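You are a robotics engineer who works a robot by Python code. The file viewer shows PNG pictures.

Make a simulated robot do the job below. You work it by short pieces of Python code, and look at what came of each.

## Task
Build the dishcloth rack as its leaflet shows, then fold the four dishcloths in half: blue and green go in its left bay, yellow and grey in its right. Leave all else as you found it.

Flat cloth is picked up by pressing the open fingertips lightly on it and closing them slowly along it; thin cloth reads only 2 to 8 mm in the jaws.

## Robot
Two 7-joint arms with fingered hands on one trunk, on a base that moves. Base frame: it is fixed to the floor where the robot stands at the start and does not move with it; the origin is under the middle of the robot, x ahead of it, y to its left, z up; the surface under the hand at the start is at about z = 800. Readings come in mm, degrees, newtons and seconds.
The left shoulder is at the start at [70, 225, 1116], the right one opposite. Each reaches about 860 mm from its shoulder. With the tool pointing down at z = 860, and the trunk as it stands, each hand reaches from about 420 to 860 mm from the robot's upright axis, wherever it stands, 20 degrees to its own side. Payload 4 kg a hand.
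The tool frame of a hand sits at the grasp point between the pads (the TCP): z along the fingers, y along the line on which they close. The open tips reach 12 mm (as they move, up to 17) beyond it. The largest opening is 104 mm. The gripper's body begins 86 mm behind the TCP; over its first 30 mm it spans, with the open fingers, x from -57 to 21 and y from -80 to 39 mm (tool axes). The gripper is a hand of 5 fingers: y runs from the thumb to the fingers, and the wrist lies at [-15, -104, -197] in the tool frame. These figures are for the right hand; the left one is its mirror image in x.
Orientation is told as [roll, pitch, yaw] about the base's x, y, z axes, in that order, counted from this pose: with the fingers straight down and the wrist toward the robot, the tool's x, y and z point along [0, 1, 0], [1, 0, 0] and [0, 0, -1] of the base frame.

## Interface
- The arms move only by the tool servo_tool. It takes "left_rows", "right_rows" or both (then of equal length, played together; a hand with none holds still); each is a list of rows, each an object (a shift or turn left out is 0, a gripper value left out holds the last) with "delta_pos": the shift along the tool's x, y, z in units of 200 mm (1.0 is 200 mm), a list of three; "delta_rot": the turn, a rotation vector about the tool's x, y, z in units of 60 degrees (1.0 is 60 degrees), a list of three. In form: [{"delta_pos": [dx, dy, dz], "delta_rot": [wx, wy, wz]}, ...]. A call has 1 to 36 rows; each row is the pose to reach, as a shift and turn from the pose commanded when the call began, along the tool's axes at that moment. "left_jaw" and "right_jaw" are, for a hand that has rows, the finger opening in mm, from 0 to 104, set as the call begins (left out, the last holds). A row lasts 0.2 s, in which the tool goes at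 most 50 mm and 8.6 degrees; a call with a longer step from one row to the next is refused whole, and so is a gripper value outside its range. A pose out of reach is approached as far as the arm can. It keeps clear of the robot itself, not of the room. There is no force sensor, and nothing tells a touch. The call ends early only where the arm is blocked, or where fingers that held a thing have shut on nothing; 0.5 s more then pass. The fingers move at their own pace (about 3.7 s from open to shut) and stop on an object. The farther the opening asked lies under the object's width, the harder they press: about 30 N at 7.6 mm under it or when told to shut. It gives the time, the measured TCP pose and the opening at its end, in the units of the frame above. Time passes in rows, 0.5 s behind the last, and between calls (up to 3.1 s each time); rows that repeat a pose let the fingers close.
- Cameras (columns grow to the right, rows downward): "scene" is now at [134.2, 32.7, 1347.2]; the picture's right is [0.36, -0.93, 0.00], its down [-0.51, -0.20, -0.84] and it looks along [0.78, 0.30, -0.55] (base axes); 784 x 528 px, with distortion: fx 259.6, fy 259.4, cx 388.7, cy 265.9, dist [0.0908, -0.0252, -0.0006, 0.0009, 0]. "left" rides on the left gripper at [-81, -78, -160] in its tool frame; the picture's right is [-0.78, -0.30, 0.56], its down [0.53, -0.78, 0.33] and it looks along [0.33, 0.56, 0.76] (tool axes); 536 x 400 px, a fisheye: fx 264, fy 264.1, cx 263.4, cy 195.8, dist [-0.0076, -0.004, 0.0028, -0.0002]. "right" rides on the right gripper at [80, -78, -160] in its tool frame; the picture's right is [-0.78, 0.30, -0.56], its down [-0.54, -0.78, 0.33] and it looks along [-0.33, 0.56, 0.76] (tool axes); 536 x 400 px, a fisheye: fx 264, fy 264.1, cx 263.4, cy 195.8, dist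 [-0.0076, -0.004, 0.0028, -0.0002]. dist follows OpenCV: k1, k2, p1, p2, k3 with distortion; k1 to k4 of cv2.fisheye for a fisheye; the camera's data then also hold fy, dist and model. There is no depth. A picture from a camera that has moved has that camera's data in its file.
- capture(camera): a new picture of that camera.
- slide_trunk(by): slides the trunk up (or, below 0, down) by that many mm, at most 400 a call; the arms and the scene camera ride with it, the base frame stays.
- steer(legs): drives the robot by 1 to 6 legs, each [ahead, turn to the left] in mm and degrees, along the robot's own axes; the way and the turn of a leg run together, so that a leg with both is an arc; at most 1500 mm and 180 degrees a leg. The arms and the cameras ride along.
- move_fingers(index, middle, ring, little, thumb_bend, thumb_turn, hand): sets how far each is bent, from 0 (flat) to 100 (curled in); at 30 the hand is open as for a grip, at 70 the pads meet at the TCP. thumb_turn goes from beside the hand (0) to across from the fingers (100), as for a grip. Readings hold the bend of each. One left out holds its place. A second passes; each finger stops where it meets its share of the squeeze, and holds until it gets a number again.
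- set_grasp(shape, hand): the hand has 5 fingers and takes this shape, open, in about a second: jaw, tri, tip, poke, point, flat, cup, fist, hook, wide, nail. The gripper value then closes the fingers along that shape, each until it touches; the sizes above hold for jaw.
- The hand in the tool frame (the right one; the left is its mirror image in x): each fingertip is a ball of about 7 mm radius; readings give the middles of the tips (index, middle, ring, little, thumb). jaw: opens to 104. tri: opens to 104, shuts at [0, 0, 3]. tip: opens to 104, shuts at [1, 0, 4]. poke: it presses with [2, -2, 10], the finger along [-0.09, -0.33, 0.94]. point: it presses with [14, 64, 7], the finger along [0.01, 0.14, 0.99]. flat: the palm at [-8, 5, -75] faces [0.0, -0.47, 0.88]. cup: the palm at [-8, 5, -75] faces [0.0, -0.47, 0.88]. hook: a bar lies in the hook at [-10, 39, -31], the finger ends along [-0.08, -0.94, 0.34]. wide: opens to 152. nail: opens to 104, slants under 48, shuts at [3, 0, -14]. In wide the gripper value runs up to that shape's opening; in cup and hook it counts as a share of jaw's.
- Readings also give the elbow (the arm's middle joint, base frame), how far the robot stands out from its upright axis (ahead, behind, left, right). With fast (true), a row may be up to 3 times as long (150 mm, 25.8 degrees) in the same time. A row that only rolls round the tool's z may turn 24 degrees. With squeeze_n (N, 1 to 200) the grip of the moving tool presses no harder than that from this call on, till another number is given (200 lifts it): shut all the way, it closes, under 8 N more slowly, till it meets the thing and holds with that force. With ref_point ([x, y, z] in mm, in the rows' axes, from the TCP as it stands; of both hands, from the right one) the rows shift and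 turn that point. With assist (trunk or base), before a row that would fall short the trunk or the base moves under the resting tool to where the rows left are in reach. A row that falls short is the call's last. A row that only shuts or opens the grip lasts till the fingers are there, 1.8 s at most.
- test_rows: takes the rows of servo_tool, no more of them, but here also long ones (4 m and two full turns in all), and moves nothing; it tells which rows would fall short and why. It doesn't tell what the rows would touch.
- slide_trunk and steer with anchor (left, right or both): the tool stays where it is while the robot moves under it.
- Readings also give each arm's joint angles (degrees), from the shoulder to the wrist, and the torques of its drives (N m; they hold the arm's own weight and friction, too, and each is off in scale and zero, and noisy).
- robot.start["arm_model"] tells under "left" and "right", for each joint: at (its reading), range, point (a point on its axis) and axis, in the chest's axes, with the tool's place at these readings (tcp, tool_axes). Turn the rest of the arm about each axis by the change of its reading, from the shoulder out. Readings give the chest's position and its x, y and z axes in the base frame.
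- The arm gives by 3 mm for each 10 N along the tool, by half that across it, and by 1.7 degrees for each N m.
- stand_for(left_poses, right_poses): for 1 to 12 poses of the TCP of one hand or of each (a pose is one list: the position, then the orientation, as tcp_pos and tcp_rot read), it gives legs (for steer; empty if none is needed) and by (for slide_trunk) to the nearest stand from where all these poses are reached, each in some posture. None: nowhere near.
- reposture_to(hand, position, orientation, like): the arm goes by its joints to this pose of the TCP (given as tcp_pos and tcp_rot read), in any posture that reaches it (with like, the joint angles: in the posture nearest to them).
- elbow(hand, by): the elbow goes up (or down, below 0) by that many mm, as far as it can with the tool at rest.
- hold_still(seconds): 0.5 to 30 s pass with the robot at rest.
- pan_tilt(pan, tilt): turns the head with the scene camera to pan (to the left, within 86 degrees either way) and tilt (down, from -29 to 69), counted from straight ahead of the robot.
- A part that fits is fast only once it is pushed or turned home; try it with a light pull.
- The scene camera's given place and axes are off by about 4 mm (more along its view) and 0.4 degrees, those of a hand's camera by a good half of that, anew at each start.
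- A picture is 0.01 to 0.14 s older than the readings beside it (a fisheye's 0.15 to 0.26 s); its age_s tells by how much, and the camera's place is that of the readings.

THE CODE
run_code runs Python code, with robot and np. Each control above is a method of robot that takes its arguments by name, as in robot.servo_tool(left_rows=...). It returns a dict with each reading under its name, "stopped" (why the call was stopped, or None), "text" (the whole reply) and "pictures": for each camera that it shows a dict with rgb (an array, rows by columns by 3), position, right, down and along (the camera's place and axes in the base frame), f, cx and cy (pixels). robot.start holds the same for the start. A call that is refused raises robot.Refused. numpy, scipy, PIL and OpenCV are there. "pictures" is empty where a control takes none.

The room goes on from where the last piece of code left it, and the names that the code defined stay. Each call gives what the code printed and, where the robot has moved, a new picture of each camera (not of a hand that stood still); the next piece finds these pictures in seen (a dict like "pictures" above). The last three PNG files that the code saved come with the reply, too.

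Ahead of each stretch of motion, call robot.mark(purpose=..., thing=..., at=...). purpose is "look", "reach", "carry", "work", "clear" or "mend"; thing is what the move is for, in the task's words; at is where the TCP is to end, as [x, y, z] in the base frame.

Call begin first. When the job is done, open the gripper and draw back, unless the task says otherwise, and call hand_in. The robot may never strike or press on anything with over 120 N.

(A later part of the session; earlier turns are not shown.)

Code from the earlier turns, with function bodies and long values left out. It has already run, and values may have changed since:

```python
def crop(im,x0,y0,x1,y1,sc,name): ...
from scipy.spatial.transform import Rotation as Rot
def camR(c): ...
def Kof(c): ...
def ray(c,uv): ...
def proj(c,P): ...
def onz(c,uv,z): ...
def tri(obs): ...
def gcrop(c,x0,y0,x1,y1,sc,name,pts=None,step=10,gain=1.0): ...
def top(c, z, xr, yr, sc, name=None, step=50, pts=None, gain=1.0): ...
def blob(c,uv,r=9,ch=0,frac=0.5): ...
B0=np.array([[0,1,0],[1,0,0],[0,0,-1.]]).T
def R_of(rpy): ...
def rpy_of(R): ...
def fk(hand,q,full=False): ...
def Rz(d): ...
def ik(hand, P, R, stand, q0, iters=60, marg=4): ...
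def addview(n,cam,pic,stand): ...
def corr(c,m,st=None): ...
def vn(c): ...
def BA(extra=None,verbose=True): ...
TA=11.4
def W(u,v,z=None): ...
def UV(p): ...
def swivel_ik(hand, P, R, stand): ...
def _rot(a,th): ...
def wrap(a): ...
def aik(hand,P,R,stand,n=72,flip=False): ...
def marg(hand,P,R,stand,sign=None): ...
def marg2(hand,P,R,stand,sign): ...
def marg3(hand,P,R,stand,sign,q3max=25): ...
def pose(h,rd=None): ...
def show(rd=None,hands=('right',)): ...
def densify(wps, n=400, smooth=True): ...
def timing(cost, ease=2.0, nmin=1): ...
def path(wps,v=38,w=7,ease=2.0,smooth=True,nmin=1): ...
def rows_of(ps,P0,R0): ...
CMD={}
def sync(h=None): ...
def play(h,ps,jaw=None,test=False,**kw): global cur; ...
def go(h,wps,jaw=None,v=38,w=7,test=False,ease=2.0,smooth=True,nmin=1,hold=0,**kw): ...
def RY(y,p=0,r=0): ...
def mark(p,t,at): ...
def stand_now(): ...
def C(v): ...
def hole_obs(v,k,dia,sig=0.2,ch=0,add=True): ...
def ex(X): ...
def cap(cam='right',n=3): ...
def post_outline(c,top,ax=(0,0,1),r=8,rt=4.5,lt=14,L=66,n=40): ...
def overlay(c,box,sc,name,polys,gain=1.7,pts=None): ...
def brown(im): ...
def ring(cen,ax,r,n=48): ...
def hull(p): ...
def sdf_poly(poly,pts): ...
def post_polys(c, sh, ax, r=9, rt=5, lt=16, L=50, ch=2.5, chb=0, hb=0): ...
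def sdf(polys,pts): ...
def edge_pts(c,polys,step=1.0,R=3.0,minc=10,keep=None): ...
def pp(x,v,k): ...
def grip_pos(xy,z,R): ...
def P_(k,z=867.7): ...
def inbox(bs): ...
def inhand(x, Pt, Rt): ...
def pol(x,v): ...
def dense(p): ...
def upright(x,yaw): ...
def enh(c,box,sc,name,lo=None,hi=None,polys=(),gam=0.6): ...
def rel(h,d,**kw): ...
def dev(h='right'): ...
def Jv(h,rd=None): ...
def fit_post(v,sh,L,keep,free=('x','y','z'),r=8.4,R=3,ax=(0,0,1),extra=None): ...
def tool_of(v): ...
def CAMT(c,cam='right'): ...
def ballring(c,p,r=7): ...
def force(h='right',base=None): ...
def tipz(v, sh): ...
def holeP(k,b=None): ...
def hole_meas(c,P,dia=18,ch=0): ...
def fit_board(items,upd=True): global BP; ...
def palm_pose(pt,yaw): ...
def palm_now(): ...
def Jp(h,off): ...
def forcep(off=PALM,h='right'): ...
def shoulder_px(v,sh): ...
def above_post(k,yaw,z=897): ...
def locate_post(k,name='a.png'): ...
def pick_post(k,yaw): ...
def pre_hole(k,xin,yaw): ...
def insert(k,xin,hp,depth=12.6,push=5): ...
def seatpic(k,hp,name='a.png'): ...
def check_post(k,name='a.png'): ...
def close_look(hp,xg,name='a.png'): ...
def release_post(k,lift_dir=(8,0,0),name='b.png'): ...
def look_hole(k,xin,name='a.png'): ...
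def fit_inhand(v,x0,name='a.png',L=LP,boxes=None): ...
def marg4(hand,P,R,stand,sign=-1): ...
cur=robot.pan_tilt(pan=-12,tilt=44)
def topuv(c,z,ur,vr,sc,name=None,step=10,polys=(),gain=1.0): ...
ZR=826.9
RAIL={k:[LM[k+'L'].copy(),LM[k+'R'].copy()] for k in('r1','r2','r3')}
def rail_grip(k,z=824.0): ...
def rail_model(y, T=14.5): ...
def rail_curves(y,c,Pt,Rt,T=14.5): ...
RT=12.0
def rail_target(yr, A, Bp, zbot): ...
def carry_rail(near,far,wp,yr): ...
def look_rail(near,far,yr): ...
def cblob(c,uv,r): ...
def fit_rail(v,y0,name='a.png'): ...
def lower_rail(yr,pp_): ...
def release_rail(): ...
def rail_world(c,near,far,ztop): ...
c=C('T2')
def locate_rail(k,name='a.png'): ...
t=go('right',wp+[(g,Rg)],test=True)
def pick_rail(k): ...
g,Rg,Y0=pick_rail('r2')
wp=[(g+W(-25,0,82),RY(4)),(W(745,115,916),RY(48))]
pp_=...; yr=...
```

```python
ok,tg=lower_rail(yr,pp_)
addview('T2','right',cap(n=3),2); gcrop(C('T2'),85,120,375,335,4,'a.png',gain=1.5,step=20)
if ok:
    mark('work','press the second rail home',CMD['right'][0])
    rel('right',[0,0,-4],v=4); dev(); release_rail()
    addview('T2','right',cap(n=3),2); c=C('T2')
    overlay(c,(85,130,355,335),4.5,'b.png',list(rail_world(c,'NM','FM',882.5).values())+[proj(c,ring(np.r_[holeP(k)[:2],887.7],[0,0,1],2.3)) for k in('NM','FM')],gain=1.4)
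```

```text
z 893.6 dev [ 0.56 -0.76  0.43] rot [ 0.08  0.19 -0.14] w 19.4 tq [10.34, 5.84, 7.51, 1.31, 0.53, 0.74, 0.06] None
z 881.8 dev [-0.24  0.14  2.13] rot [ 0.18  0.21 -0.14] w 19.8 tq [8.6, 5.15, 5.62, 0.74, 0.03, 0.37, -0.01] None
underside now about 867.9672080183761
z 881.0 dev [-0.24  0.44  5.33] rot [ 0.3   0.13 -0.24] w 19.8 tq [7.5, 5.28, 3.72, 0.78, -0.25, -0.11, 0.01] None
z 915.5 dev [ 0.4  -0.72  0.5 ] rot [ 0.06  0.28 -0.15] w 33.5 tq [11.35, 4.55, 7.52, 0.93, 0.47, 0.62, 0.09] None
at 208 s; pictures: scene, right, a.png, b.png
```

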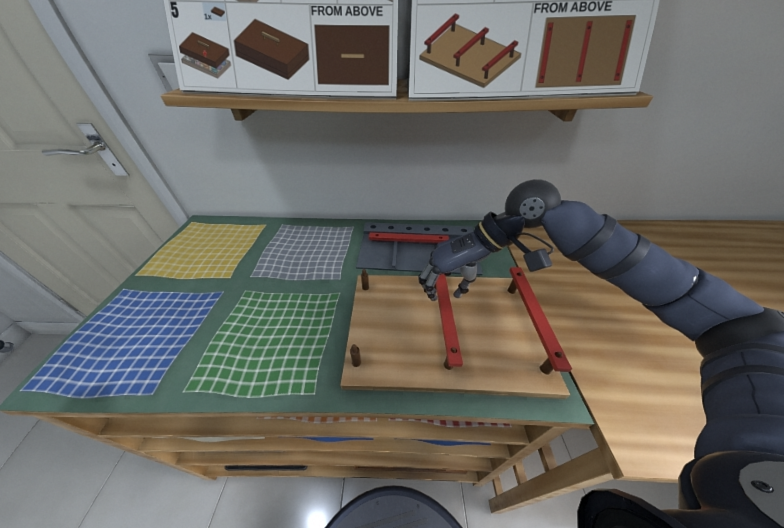

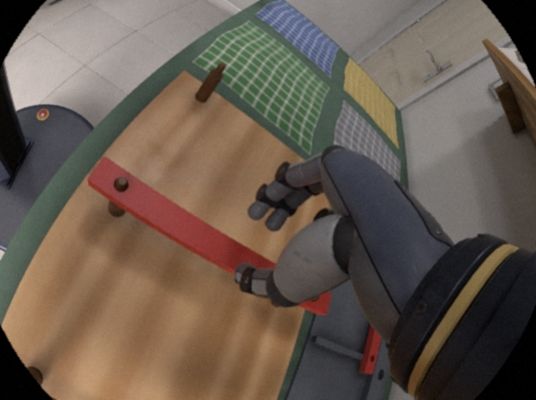

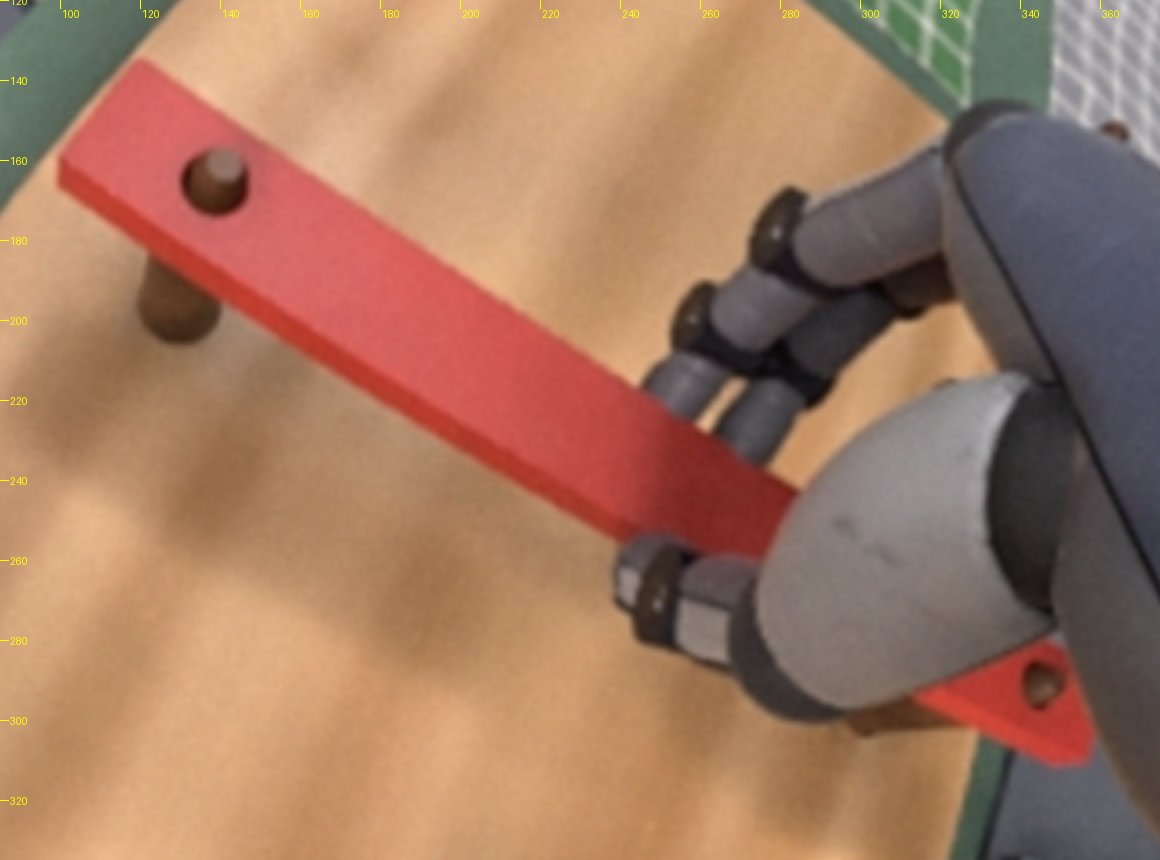

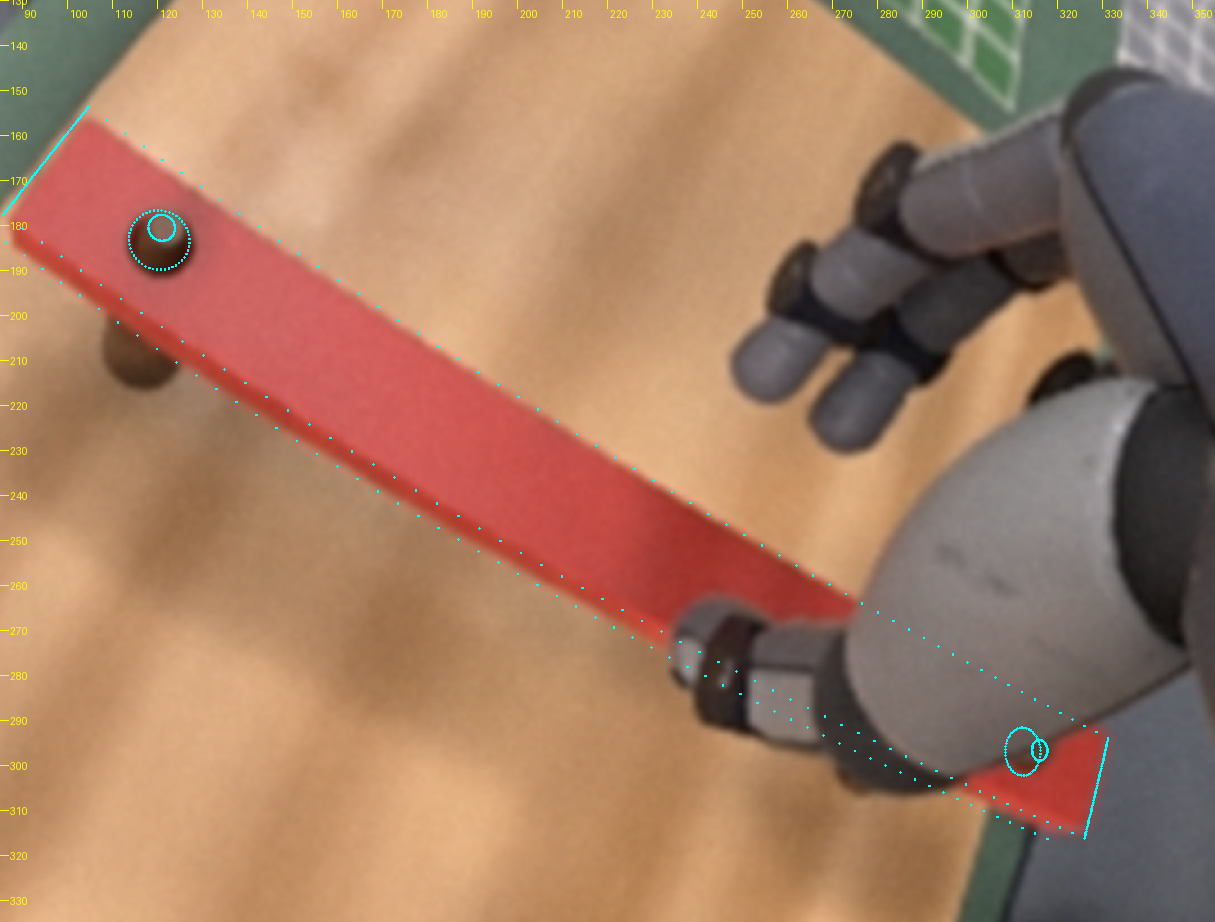

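```python
g,Rg,yaw=rail_grip('r3',827.5)
mark('reach','third rail of the dishcloth rack',g)
wp=[(W(770,135,914),RY(45)),(W(915,160,890),RY(2)),(g+[0,0,23]+Rg@[0,-1.0,0],Rg)]
t=go('right',wp+[(g,Rg)],test=True)
if t['text'].startswith('every'):
    go('right',wp,v=36,hold=2); dev(); show(); locate_rail('r3')
```

```text
every row is in reach
right fingertips at the last pose, as now bent (base frame): [[914.0, 360.0, 824.0], [917.0, 342.0, 824.0], [888.0, 322.0, 883.0], [889.0, 309.0, 890.0], [867.0, 344.0, 825.0]]
z 850.7 dev [-0.22 -0.75  0.2 ] rot [-0.03  0.2   0.2 ] w 33.5 tq [19.46, 0.16, 4.99, 2.94, -0.61, 0.67, 0.06] None
right uv [941.3  164.08 850.7 ] rot [ 0.   0.2 -2.8] w 33.5 q [ 70.  19. -56.  53.  33. -71.  44.]
t 211.8 stopped None
r3 [ 0.35 -0.22] 7.230351155721704
at 212 s; pictures: scene, right, a.png
```

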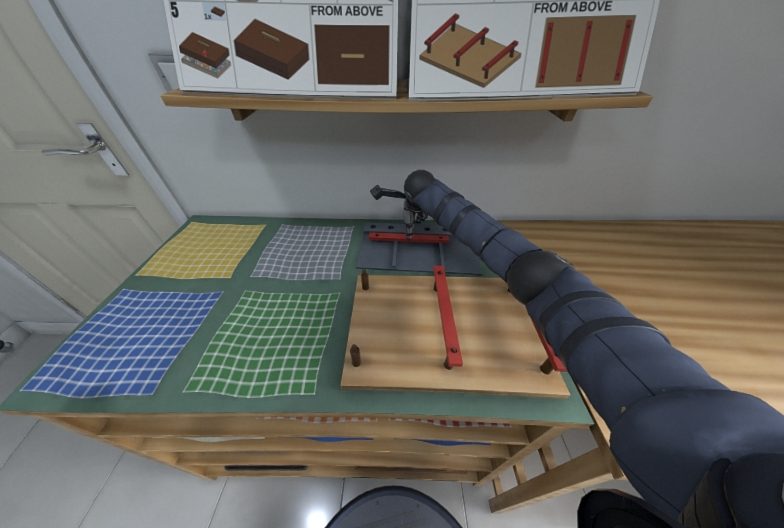

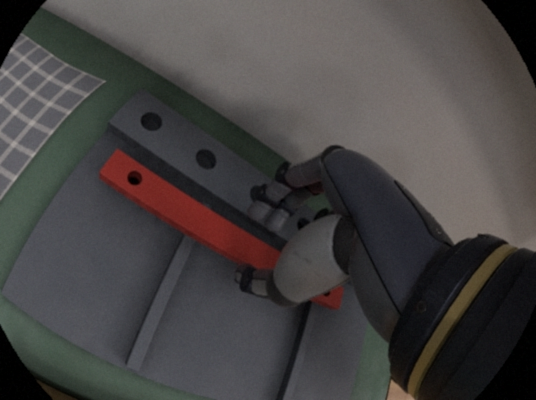

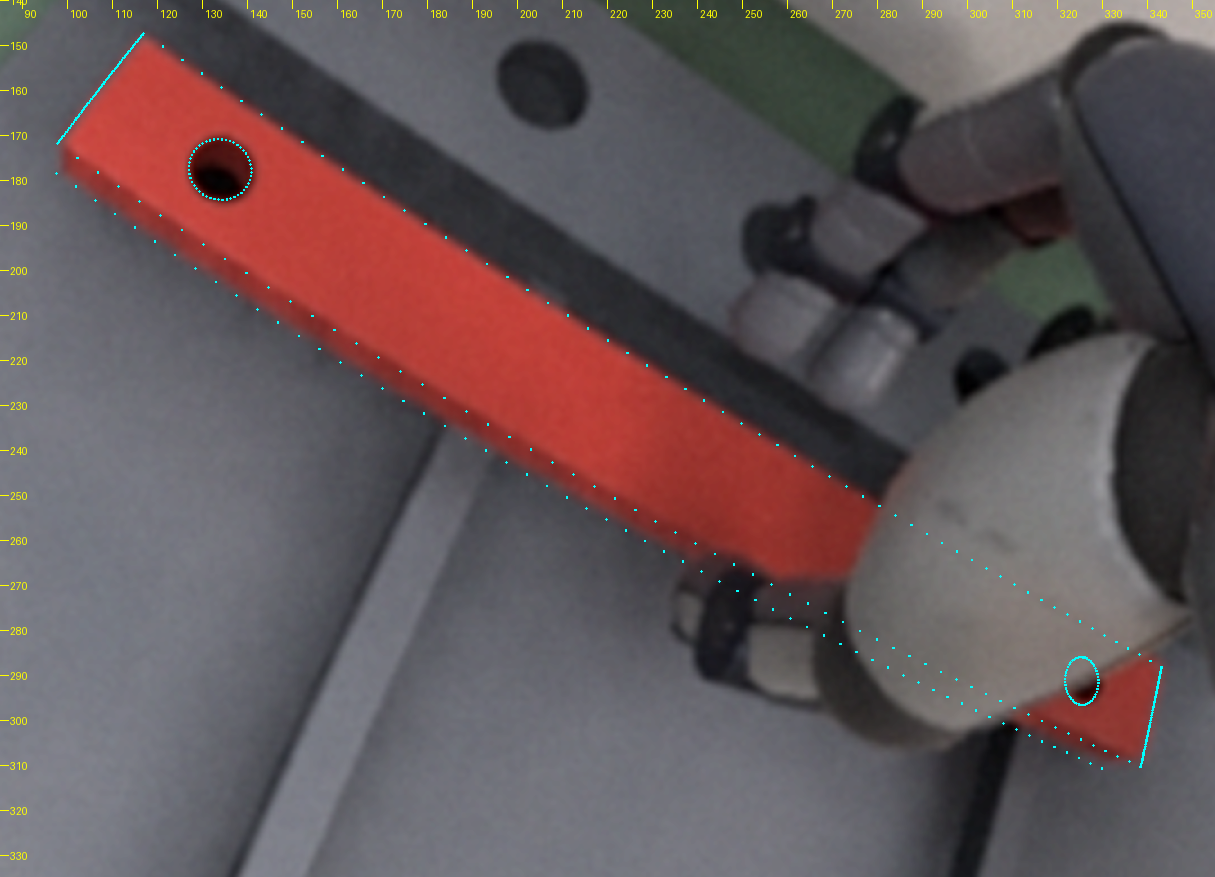

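```python
def pick_rail(k):
    g,Rg,yaw=rail_grip(k,826.5)
    go('right',[(g+Rg@[0,-0.8,0],Rg)],v=12); dev()
    play('right',[(g,Rg)],jaw=16); print('grip',cur['right_grip_width'],[cur['right_fingertips'][i] for i in(0,1,4)])
    Pg,Rg_=pose('right'); cen=Rg_.T@(np.r_[(RAIL[k][0]+RAIL[k][1])[:2]/2,ZR]-Pg); print(cen)
    return g,Rg,np.r_[cen[0],0,cen[2],0,0,0]
g,Rg,Y0=pick_rail('r3')
mark('carry','third rail onto the left pair of posts',np.r_[(holeP('FL')+holeP('NL'))[:2]/2,882])
go('right',[(g+[0,0,36],Rg)],v=16); 
addview('T','right',cap(n=3),2); yr=fit_rail('T',Y0,None)
wp=[(g+W(-50,12,78),RY(4)),(W(770,245,916),RY(46))]
if carry_rail('NL','FL',wp,yr): yr,pp_=look_rail('NL','FL',Y0)
```

```text
z 827.1 dev [ 0.12 -0.32  0.6 ] rot [-0.03  0.2   0.25] w 33.5 tq [19.24, 0.46, 5.15, 3.15, -0.55, 0.65, 0.08] None
grip 19.1 [[7.7, 17.4, 4.1], [-9.0, 16.6, 4.5], [-0.1, -16.1, 2.4]]
[-0.3   0.05 -0.4 ]
holes px [array([138.3 , 165.27]), array([345.08, 290.3 ])] r 8.186691329484317
rail in hand [-0.37  1.04 -0.46] [-0.   -0.41  0.22] res [-0.01  0.01 -0.01  0.02]
every row is in reach
right fingertips at the last pose, as now bent (base frame): [[552.0, 416.0, 870.0], [568.0, 419.0, 871.0], [589.0, 402.0, 939.0], [601.0, 402.0, 944.0], [567.0, 384.0, 871.0]]
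z 907.7 dev [ 0.01 -0.83  0.15] rot [-0.06 -0.22 -0.17] w 19.8 tq [15.48, -0.03, 7.62, 1.85, 0.22, 0.82, 0.13] None
right uv [631.46 300.52 907.7 ] rot [ 0.2  0.1 89.7] w 19.8 q [ 62.  28. -56. 104.  77. -78. -11.]
t 219.6 stopped None
holes px [array([138.48, 164.43]), array([345.13, 290.17])] r 8.51310588006229
rail in hand [-0.12  1.39 -0.48] [-0.   -0.53  0.41] res [-0.    0.02 -0.02  0.02]
NL [ 1.14 -0.27] sd 0.34 98
FL [-0.3   0.52] sd 0.34 118
span 198.74617216855742
at 220 s; pictures: scene, right, a.png, b.png
```

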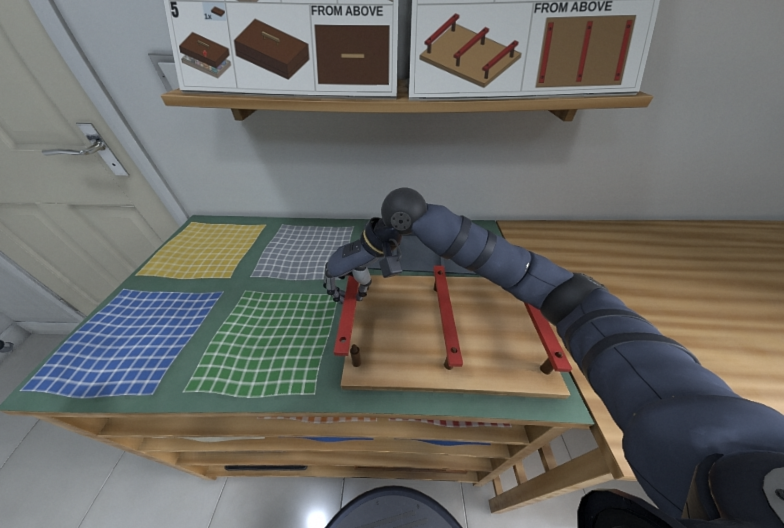

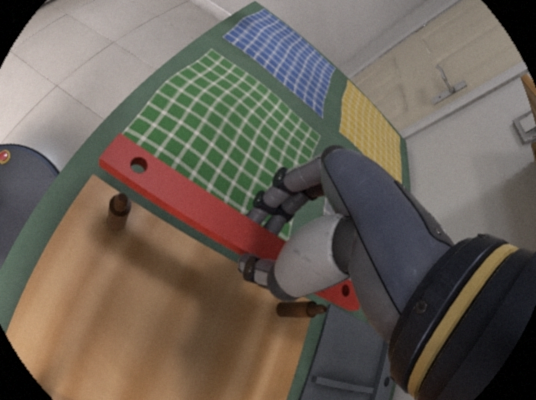

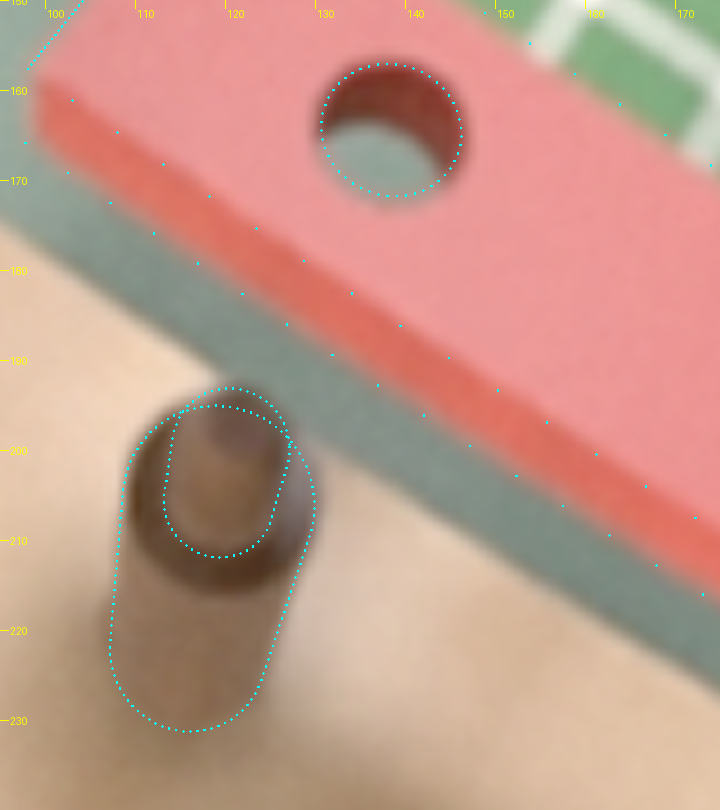

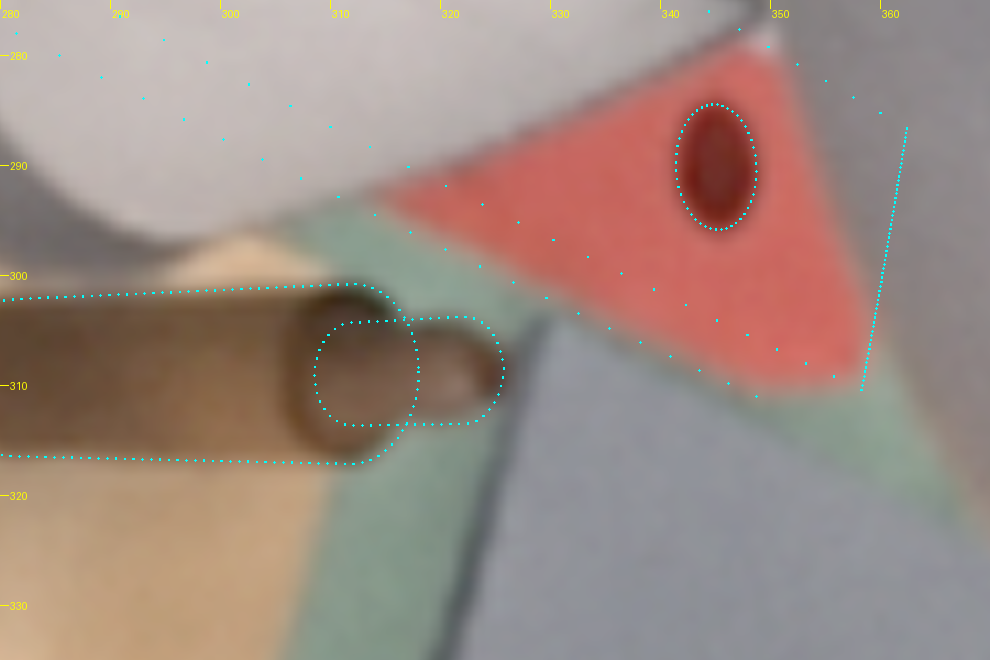

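```python
ok,tg=lower_rail(yr,pp_)
addview('T2','right',cap(n=3),2); gcrop(C('T2'),85,120,375,335,4,'a.png',gain=1.5,step=20)
if ok:
    mark('work','press the third rail home',CMD['right'][0])
    rel('right',[0,0,-4],v=4); dev(); release_rail()
    addview('T2','right',cap(n=3),2); c=C('T2')
    overlay(c,(85,130,355,335),4.5,'b.png',list(rail_world(c,'NL','FL',882.5).values())+[proj(c,ring(np.r_[holeP(k)[:2],887.7],[0,0,1],2.3)) for k in('NL','FL')],gain=1.4)
    addview('S7','scene',cap('scene',4),2); c=C('S7')
    overlay(c,(325,255,590,405),4.5,'c.png',sum([list(rail_world(c,a,b,882.5).values()) for a,b in(('NL','FL'),('NM','FM'),('NR','FR'))],[]),gain=1.2)
```

```text
z 891.9 dev [ 0.47 -0.29  0.77] rot [-0.14 -0.05  0.11] w 19.8 tq [14.42, 1.18, 7.03, 1.95, 0.16, 0.85, 0.06] None
z 879.9 dev [ 0.17 -0.09  2.27] rot [-0.05 -0.03  0.11] w 19.8 tq [13.44, 0.7, 6.04, 1.53, 0.05, 0.31, 0.06] None
underside now about 868.3833918777435
z 879.3 dev [0.27 0.01 5.67] rot [ 0.29 -0.16  0.11] w 20.2 tq [11.22, 1.51, 3.91, 1.08, -0.09, -0.15, -0.03] None
z 915.3 dev [-0.18 -0.15  0.3 ] rot [-0.05 -0.03  0.11] w 33.8 tq [14.51, 0.99, 7.1, 2.24, 0.12, 0.83, 0.09] None
at 228 s; pictures: scene, right, a.png, b.png, c.png
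```

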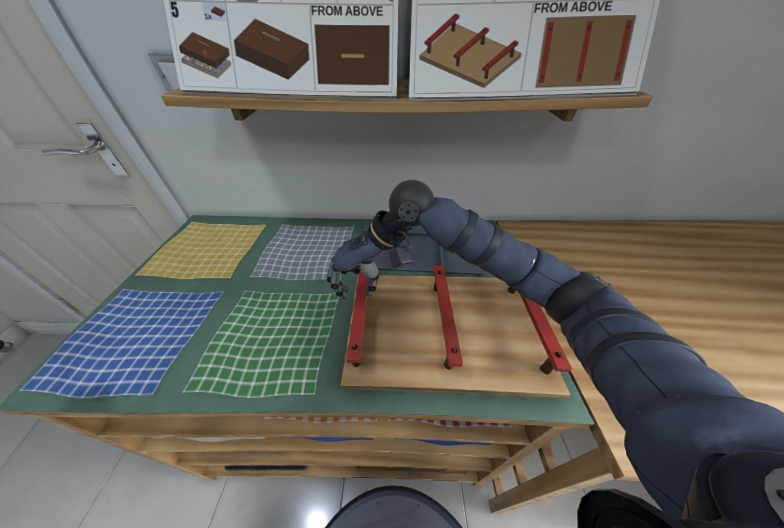

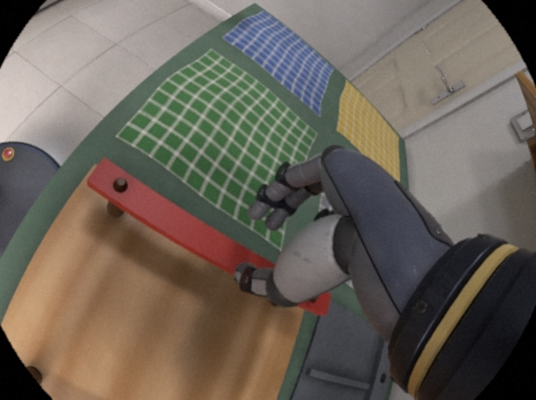

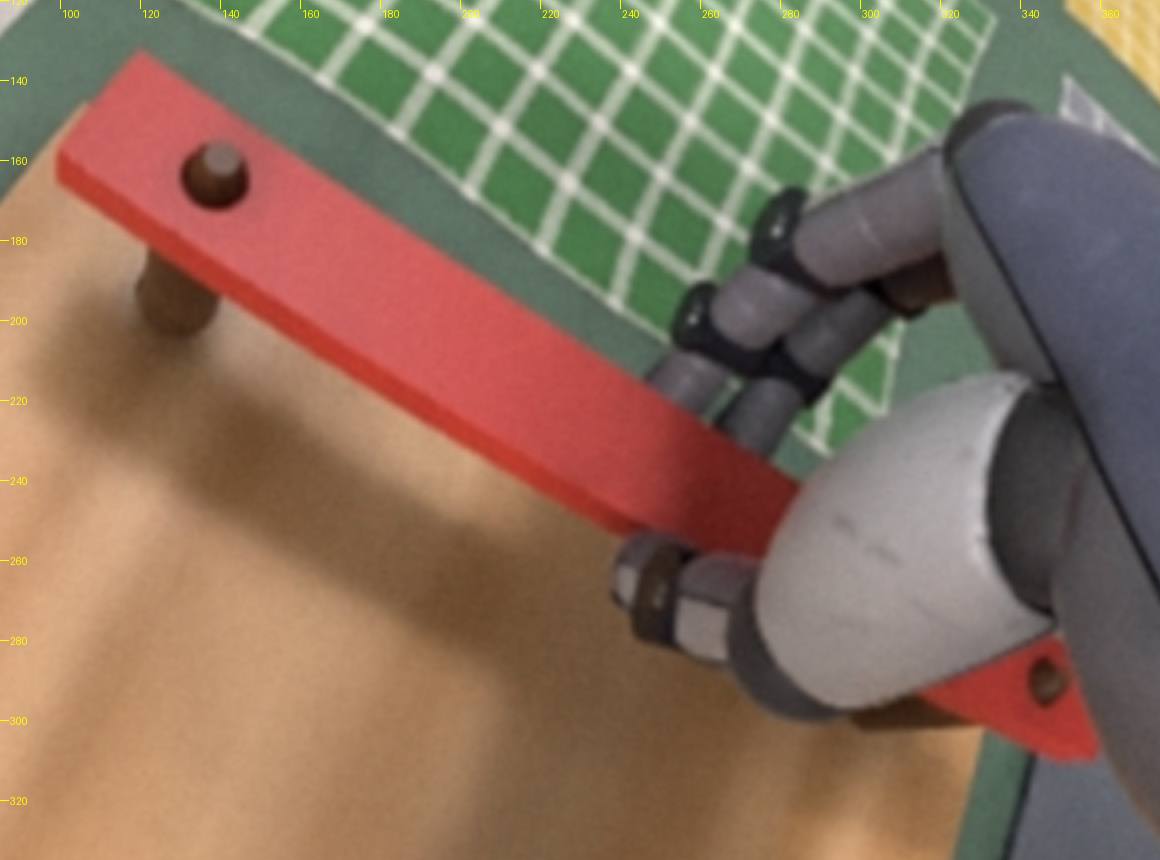

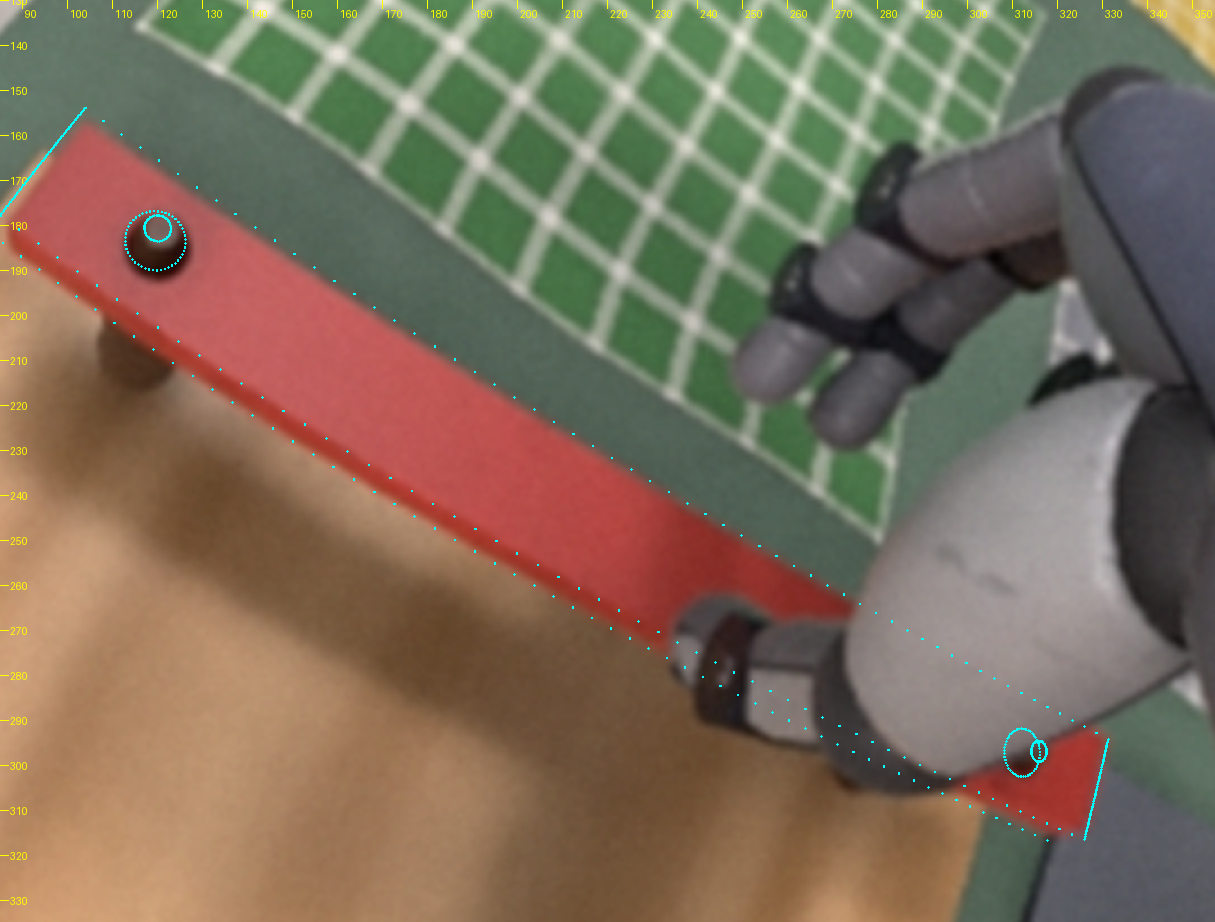

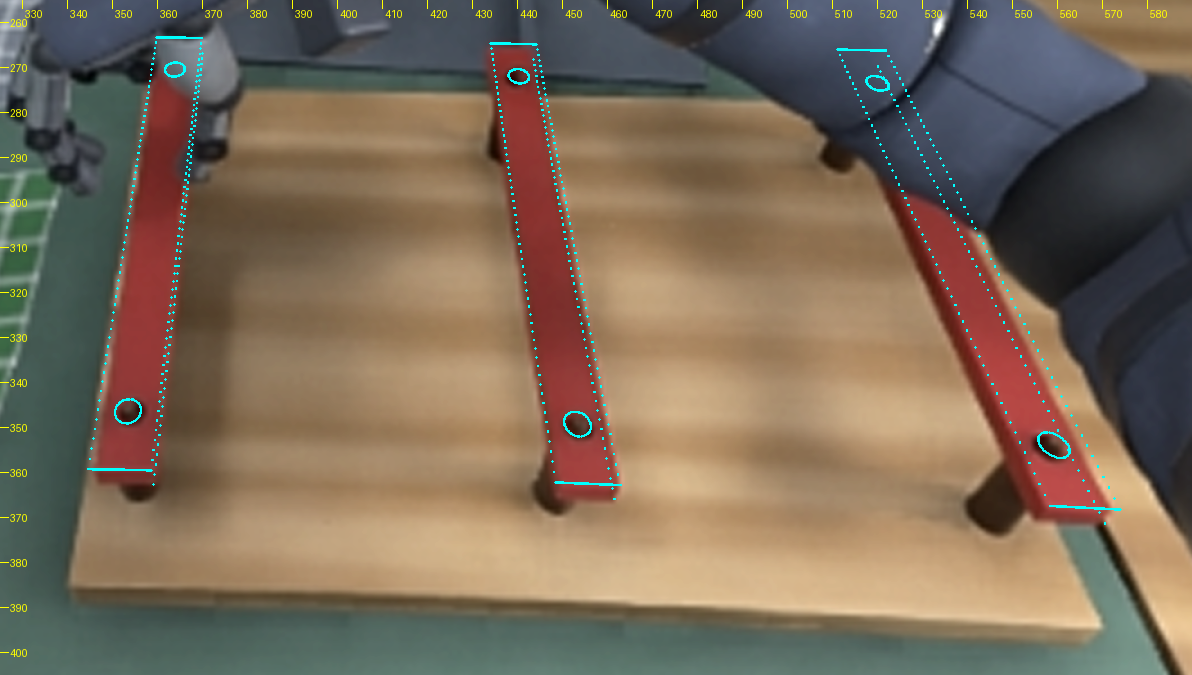

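```python
addview('Lc','left',cap('left',3),2)
topuv(C('S2'),802,(430,1080),(300,1000),1.7,'a.png',step=50,gain=1.2)
topuv(C('Lc'),802,(430,1080),(300,1000),1.7,'b.png',step=50,gain=1.2)
topuv(C('R2'),802,(430,1080),(300,1000),1.7,'c.png',step=50,gain=1.4)
show(hands=('left','right')); print(cur['trunk travel left (down, up)'])
```

```text
left uv [421.88 759.7  972.6 ] rot [ 0.   0.1 12.9] w 103.7 q [ -7.  58.  46. 120.  69. -99.   5.]
right uv [639.4  288.82 915.3 ] rot [ 0.7  0.  90.6] w 33.8 q [ 62.  29. -54. 103.  79. -79. -14.]
t 228.0 stopped None
[-612.0, 328.0]
at 228 s; pictures: a.png, b.png, c.png
```

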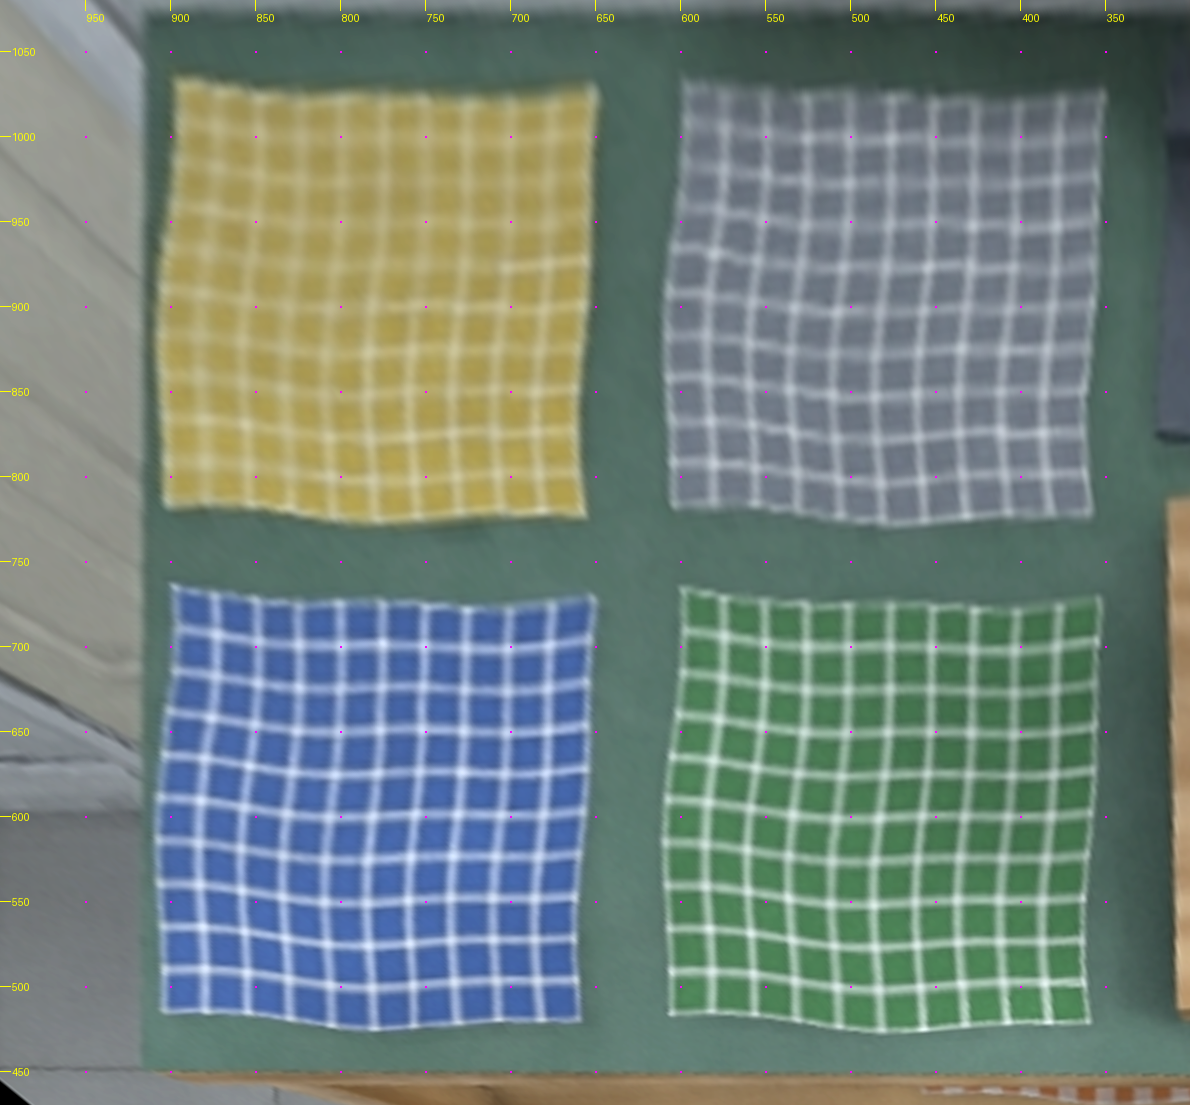

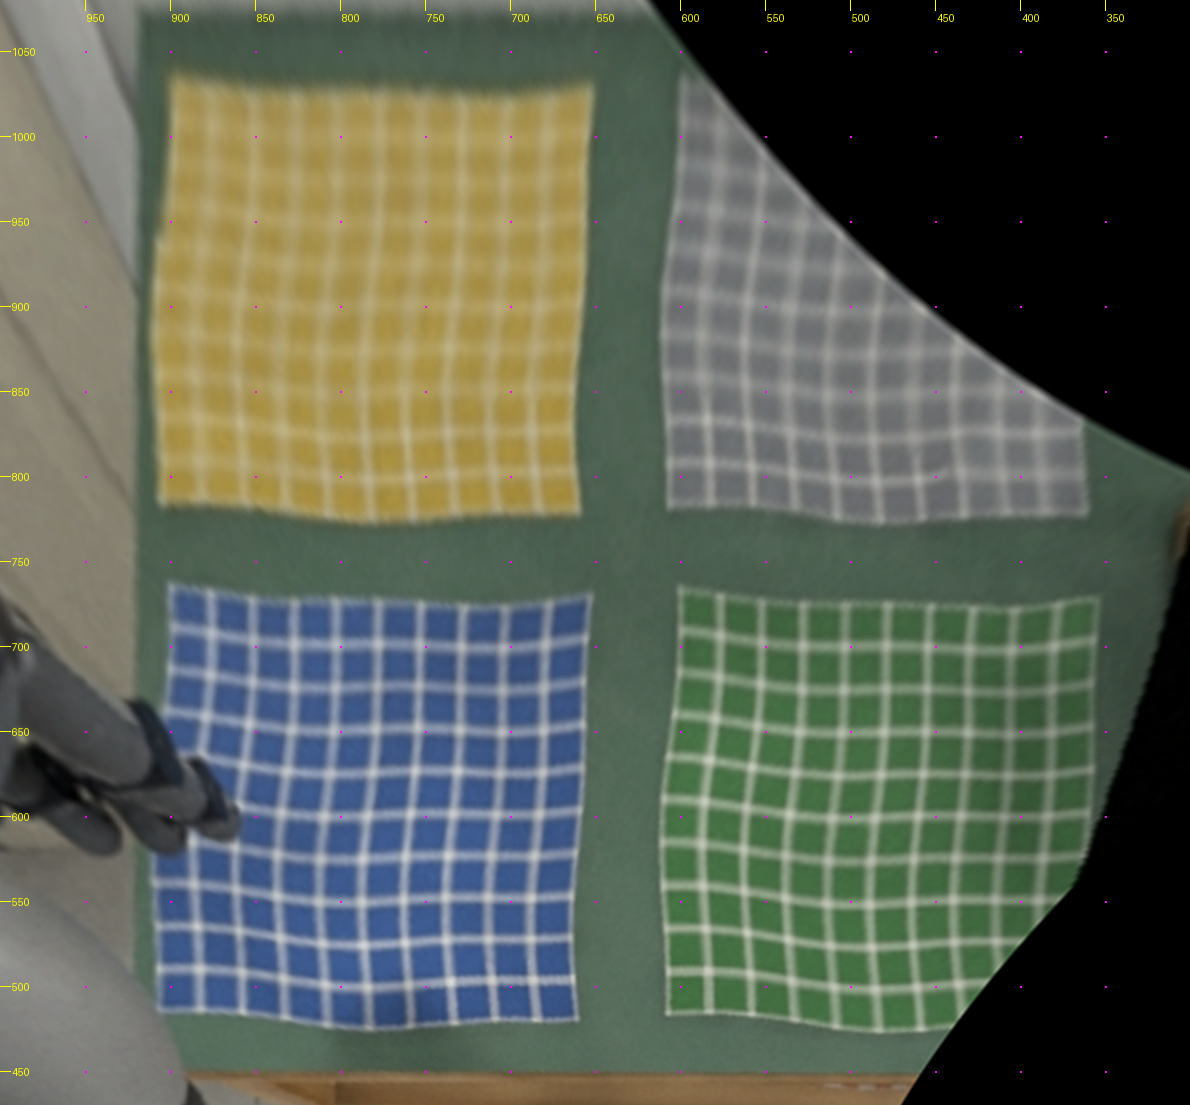

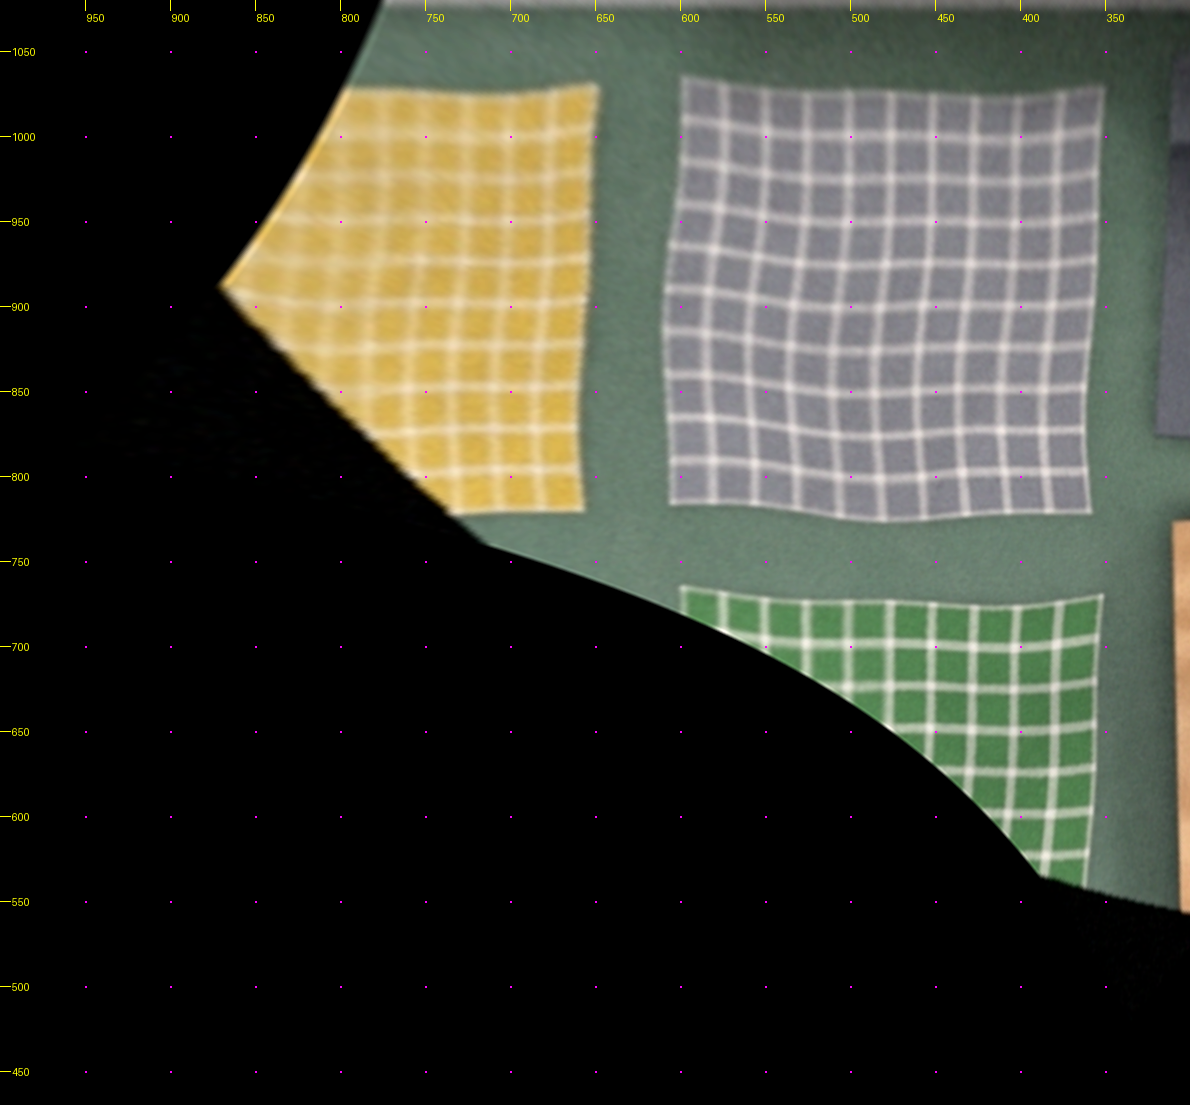

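```python
ROLL=6.0; HS=103.0
def pair(cu,cv,z,yaw,hs=HS,roll=ROLL,pitch=0):
    # both hands side by side on a line through (cu,cv); yaw in the table frame; wrists rolled outward
    Rw=Rz(TA+yaw); out={}
    for h,sg in(('left',1),('right',-1)):
        R=Rw@Rot.from_euler('y',-pitch,degrees=True).as_matrix()@Rot.from_euler('x',-sg*roll,degrees=True).as_matrix()@B0
        out[h]=(W(cu,cv,z)+Rw@np.array([0,sg*hs,0]),R)
    return out
pp0=pair(605,480,811,0); print([UV(pp0[h][0]+pp0[h][1]@np.array([sg*80,-78,-160])) for h,sg in(('left',-1),('right',1))])
def marg5(hand,P,R,stand):
    Q,m,E=aik(hand,P,R,stand,n=36)
    if len(m)==0: return -99
    ok=(Q[:,5]<0)&(Q[:,1]<115)&(E[:,2]<120)&((Q[:,2]<0) if hand=='right' else (Q[:,2]>0))
    return int(np.where(ok,m,-99).max())
def both(pp,v,hd,dz,u=153):
    p=W(u,v); st=(p[0],p[1],TA+hd,1116+dz); return '%3d/%3d'%tuple(marg5(h,*pp[h],st) for h in('left','right'))
for dz in(0,-60):
    print('dz',dz)
    for nm,cu,cv in(('green',603,482),('grey',903,482),('blue',603,782),('yellow',903,782)):
        for v in((480,540,600) if cv<600 else(620,680,740)):
            print(nm,v,[ (hd,both(pair(cu,cv,811,0),v,hd,dz),both(pair(cu,cv,940,0),v,hd,dz)) for hd in((-10,-5,0) if cv<600 else (0,5,10))])
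```

```text
[array([527.  , 520.16, 978.49]), array([527.  , 439.84, 978.49])]
dz 0
green 480 [(-10, '-23/ 22', '-99/ 18'), (-5, '-34/ 18', '-99/ 14'), (0, '-99/ 14', '-99/ 10')]
green 540 [(-10, '-99/ 20', '-99/ 16'), (-5, '-99/ 16', '-99/ 12'), (0, '-99/ 12', '-99/  8')]
green 600 [(-10, '-99/ 19', '-99/ 16'), (-5, '-99/ 15', '-99/ 12'), (0, '-99/ 12', '-99/  8')]
grey 480 [(-10, ' 25/ 16', ' 23/ 20'), (-5, ' 14/ 29', ' 14/ 31'), (0, ' 13/ 39', ' 13/ 41')]
grey 540 [(-10, ' 14/ 24', ' 13/ 28'), (-5, '  8/ 36', ' 12/ 38'), (0, '  7/ 46', '  6/ 48')]
grey 600 [(-10, '  8/ 30', ' 12/ 33'), (-5, '  6/ 42', '  5/ 44'), (0, '  1/ 52', '  0/ 54')]
blue 620 [(0, '  4/ 31', '  9/ 27'), (5, '-13/ 27', '  8/ 23'), (10, '-16/ 23', ' -7/ 19')]
blue 680 [(0, '-17/ 23', '  3/ 19'), (5, '-20/ 19', ' -6/ 15'), (10, '-22/ 15', ' -9/ 11')]
blue 740 [(0, '-24/ 17', '-99/ 13'), (5, '-34/ 13', '-99/  9'), (10, '-99/  9', '-99/  5')]
yellow 620 [(0, ' 26/ 10', ' 27/ 14'), (5, ' 21/ 23', ' 21/ 26'), (10, ' 18/ 34', ' 18/ 36')]
yellow 680 [(0, ' 24/ 24', ' 20/ 26'), (5, ' 18/ 34', ' 18/ 36'), (10, ' 12/ 44', ' 11/ 45')]
yellow 740 [(0, ' 18/ 34', ' 17/ 36'), (5, ' 12/ 43', ' 11/ 45'), (10, '  6/ 52', '  5/ 50')]
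dz -60
green 480 [(-10, '-99/ 19', '-17/ 20'), (-5, '-99/ 15', '-21/ 16'), (0, '-99/ 11', '-99/ 12')]
green 540 [(-10, '-99/ 17', '-99/ 18'), (-5, '-99/ 12', '-99/ 14'), (0, '-99/  8', '-99/ 10')]
green 600 [(-10, '-99/ 16', '-99/ 17'), (-5, '-99/ 12', '-99/ 13'), (0, '-99/  8', '-99/ 10')]
grey 480 [(-10, '  9/ 19', ' 18/ 18'), (-5, ' 14/ 31', ' 19/ 30'), (0, ' 13/ 41', ' 12/ 40')]
grey 540 [(-10, '  8/ 27', ' 18/ 26'), (-5, '  8/ 38', ' 12/ 37'), (0, '  6/ 48', '  6/ 47')]
grey 600 [(-10, '  7/ 33', ' 11/ 32'), (-5, '  6/ 44', '  5/ 43'), (0, '  0/ 54', '  0/ 53')]
blue 620 [(0, ' 10/ 28', ' 11/ 25'), (5, ' -6/ 24', ' 15/ 25'), (10, '-23/ 20', '-12/ 21')]
blue 680 [(0, '-11/ 20', ' -5/ 21'), (5, '-28/ 16', '-14/ 17'), (10, '-37/ 12', '-18/ 13')]
blue 740 [(0, '-99/ 14', '-19/ 15'), (5, '-99/ 10', '-23/ 11'), (10, '-99/  6', '-99/  7')]
yellow 620 [(0, ' 26/ 13', ' 24/ 12'), (5, ' 21/ 25', ' 21/ 24'), (10, ' 18/ 35', ' 18/ 35')]
yellow 680 [(0, ' 20/ 26', ' 20/ 25'), (5, ' 18/ 36', ' 18/ 35'), (10, ' 12/ 45', ' 11/ 44')]
yellow 740 [(0, ' 18/ 35', ' 17/ 35'), (5, ' 11/ 45', ' 11/ 44'), (10, '  5/ 54', '  5/ 46')]
at 228 s; pictures: none, as the robot has not moved
```

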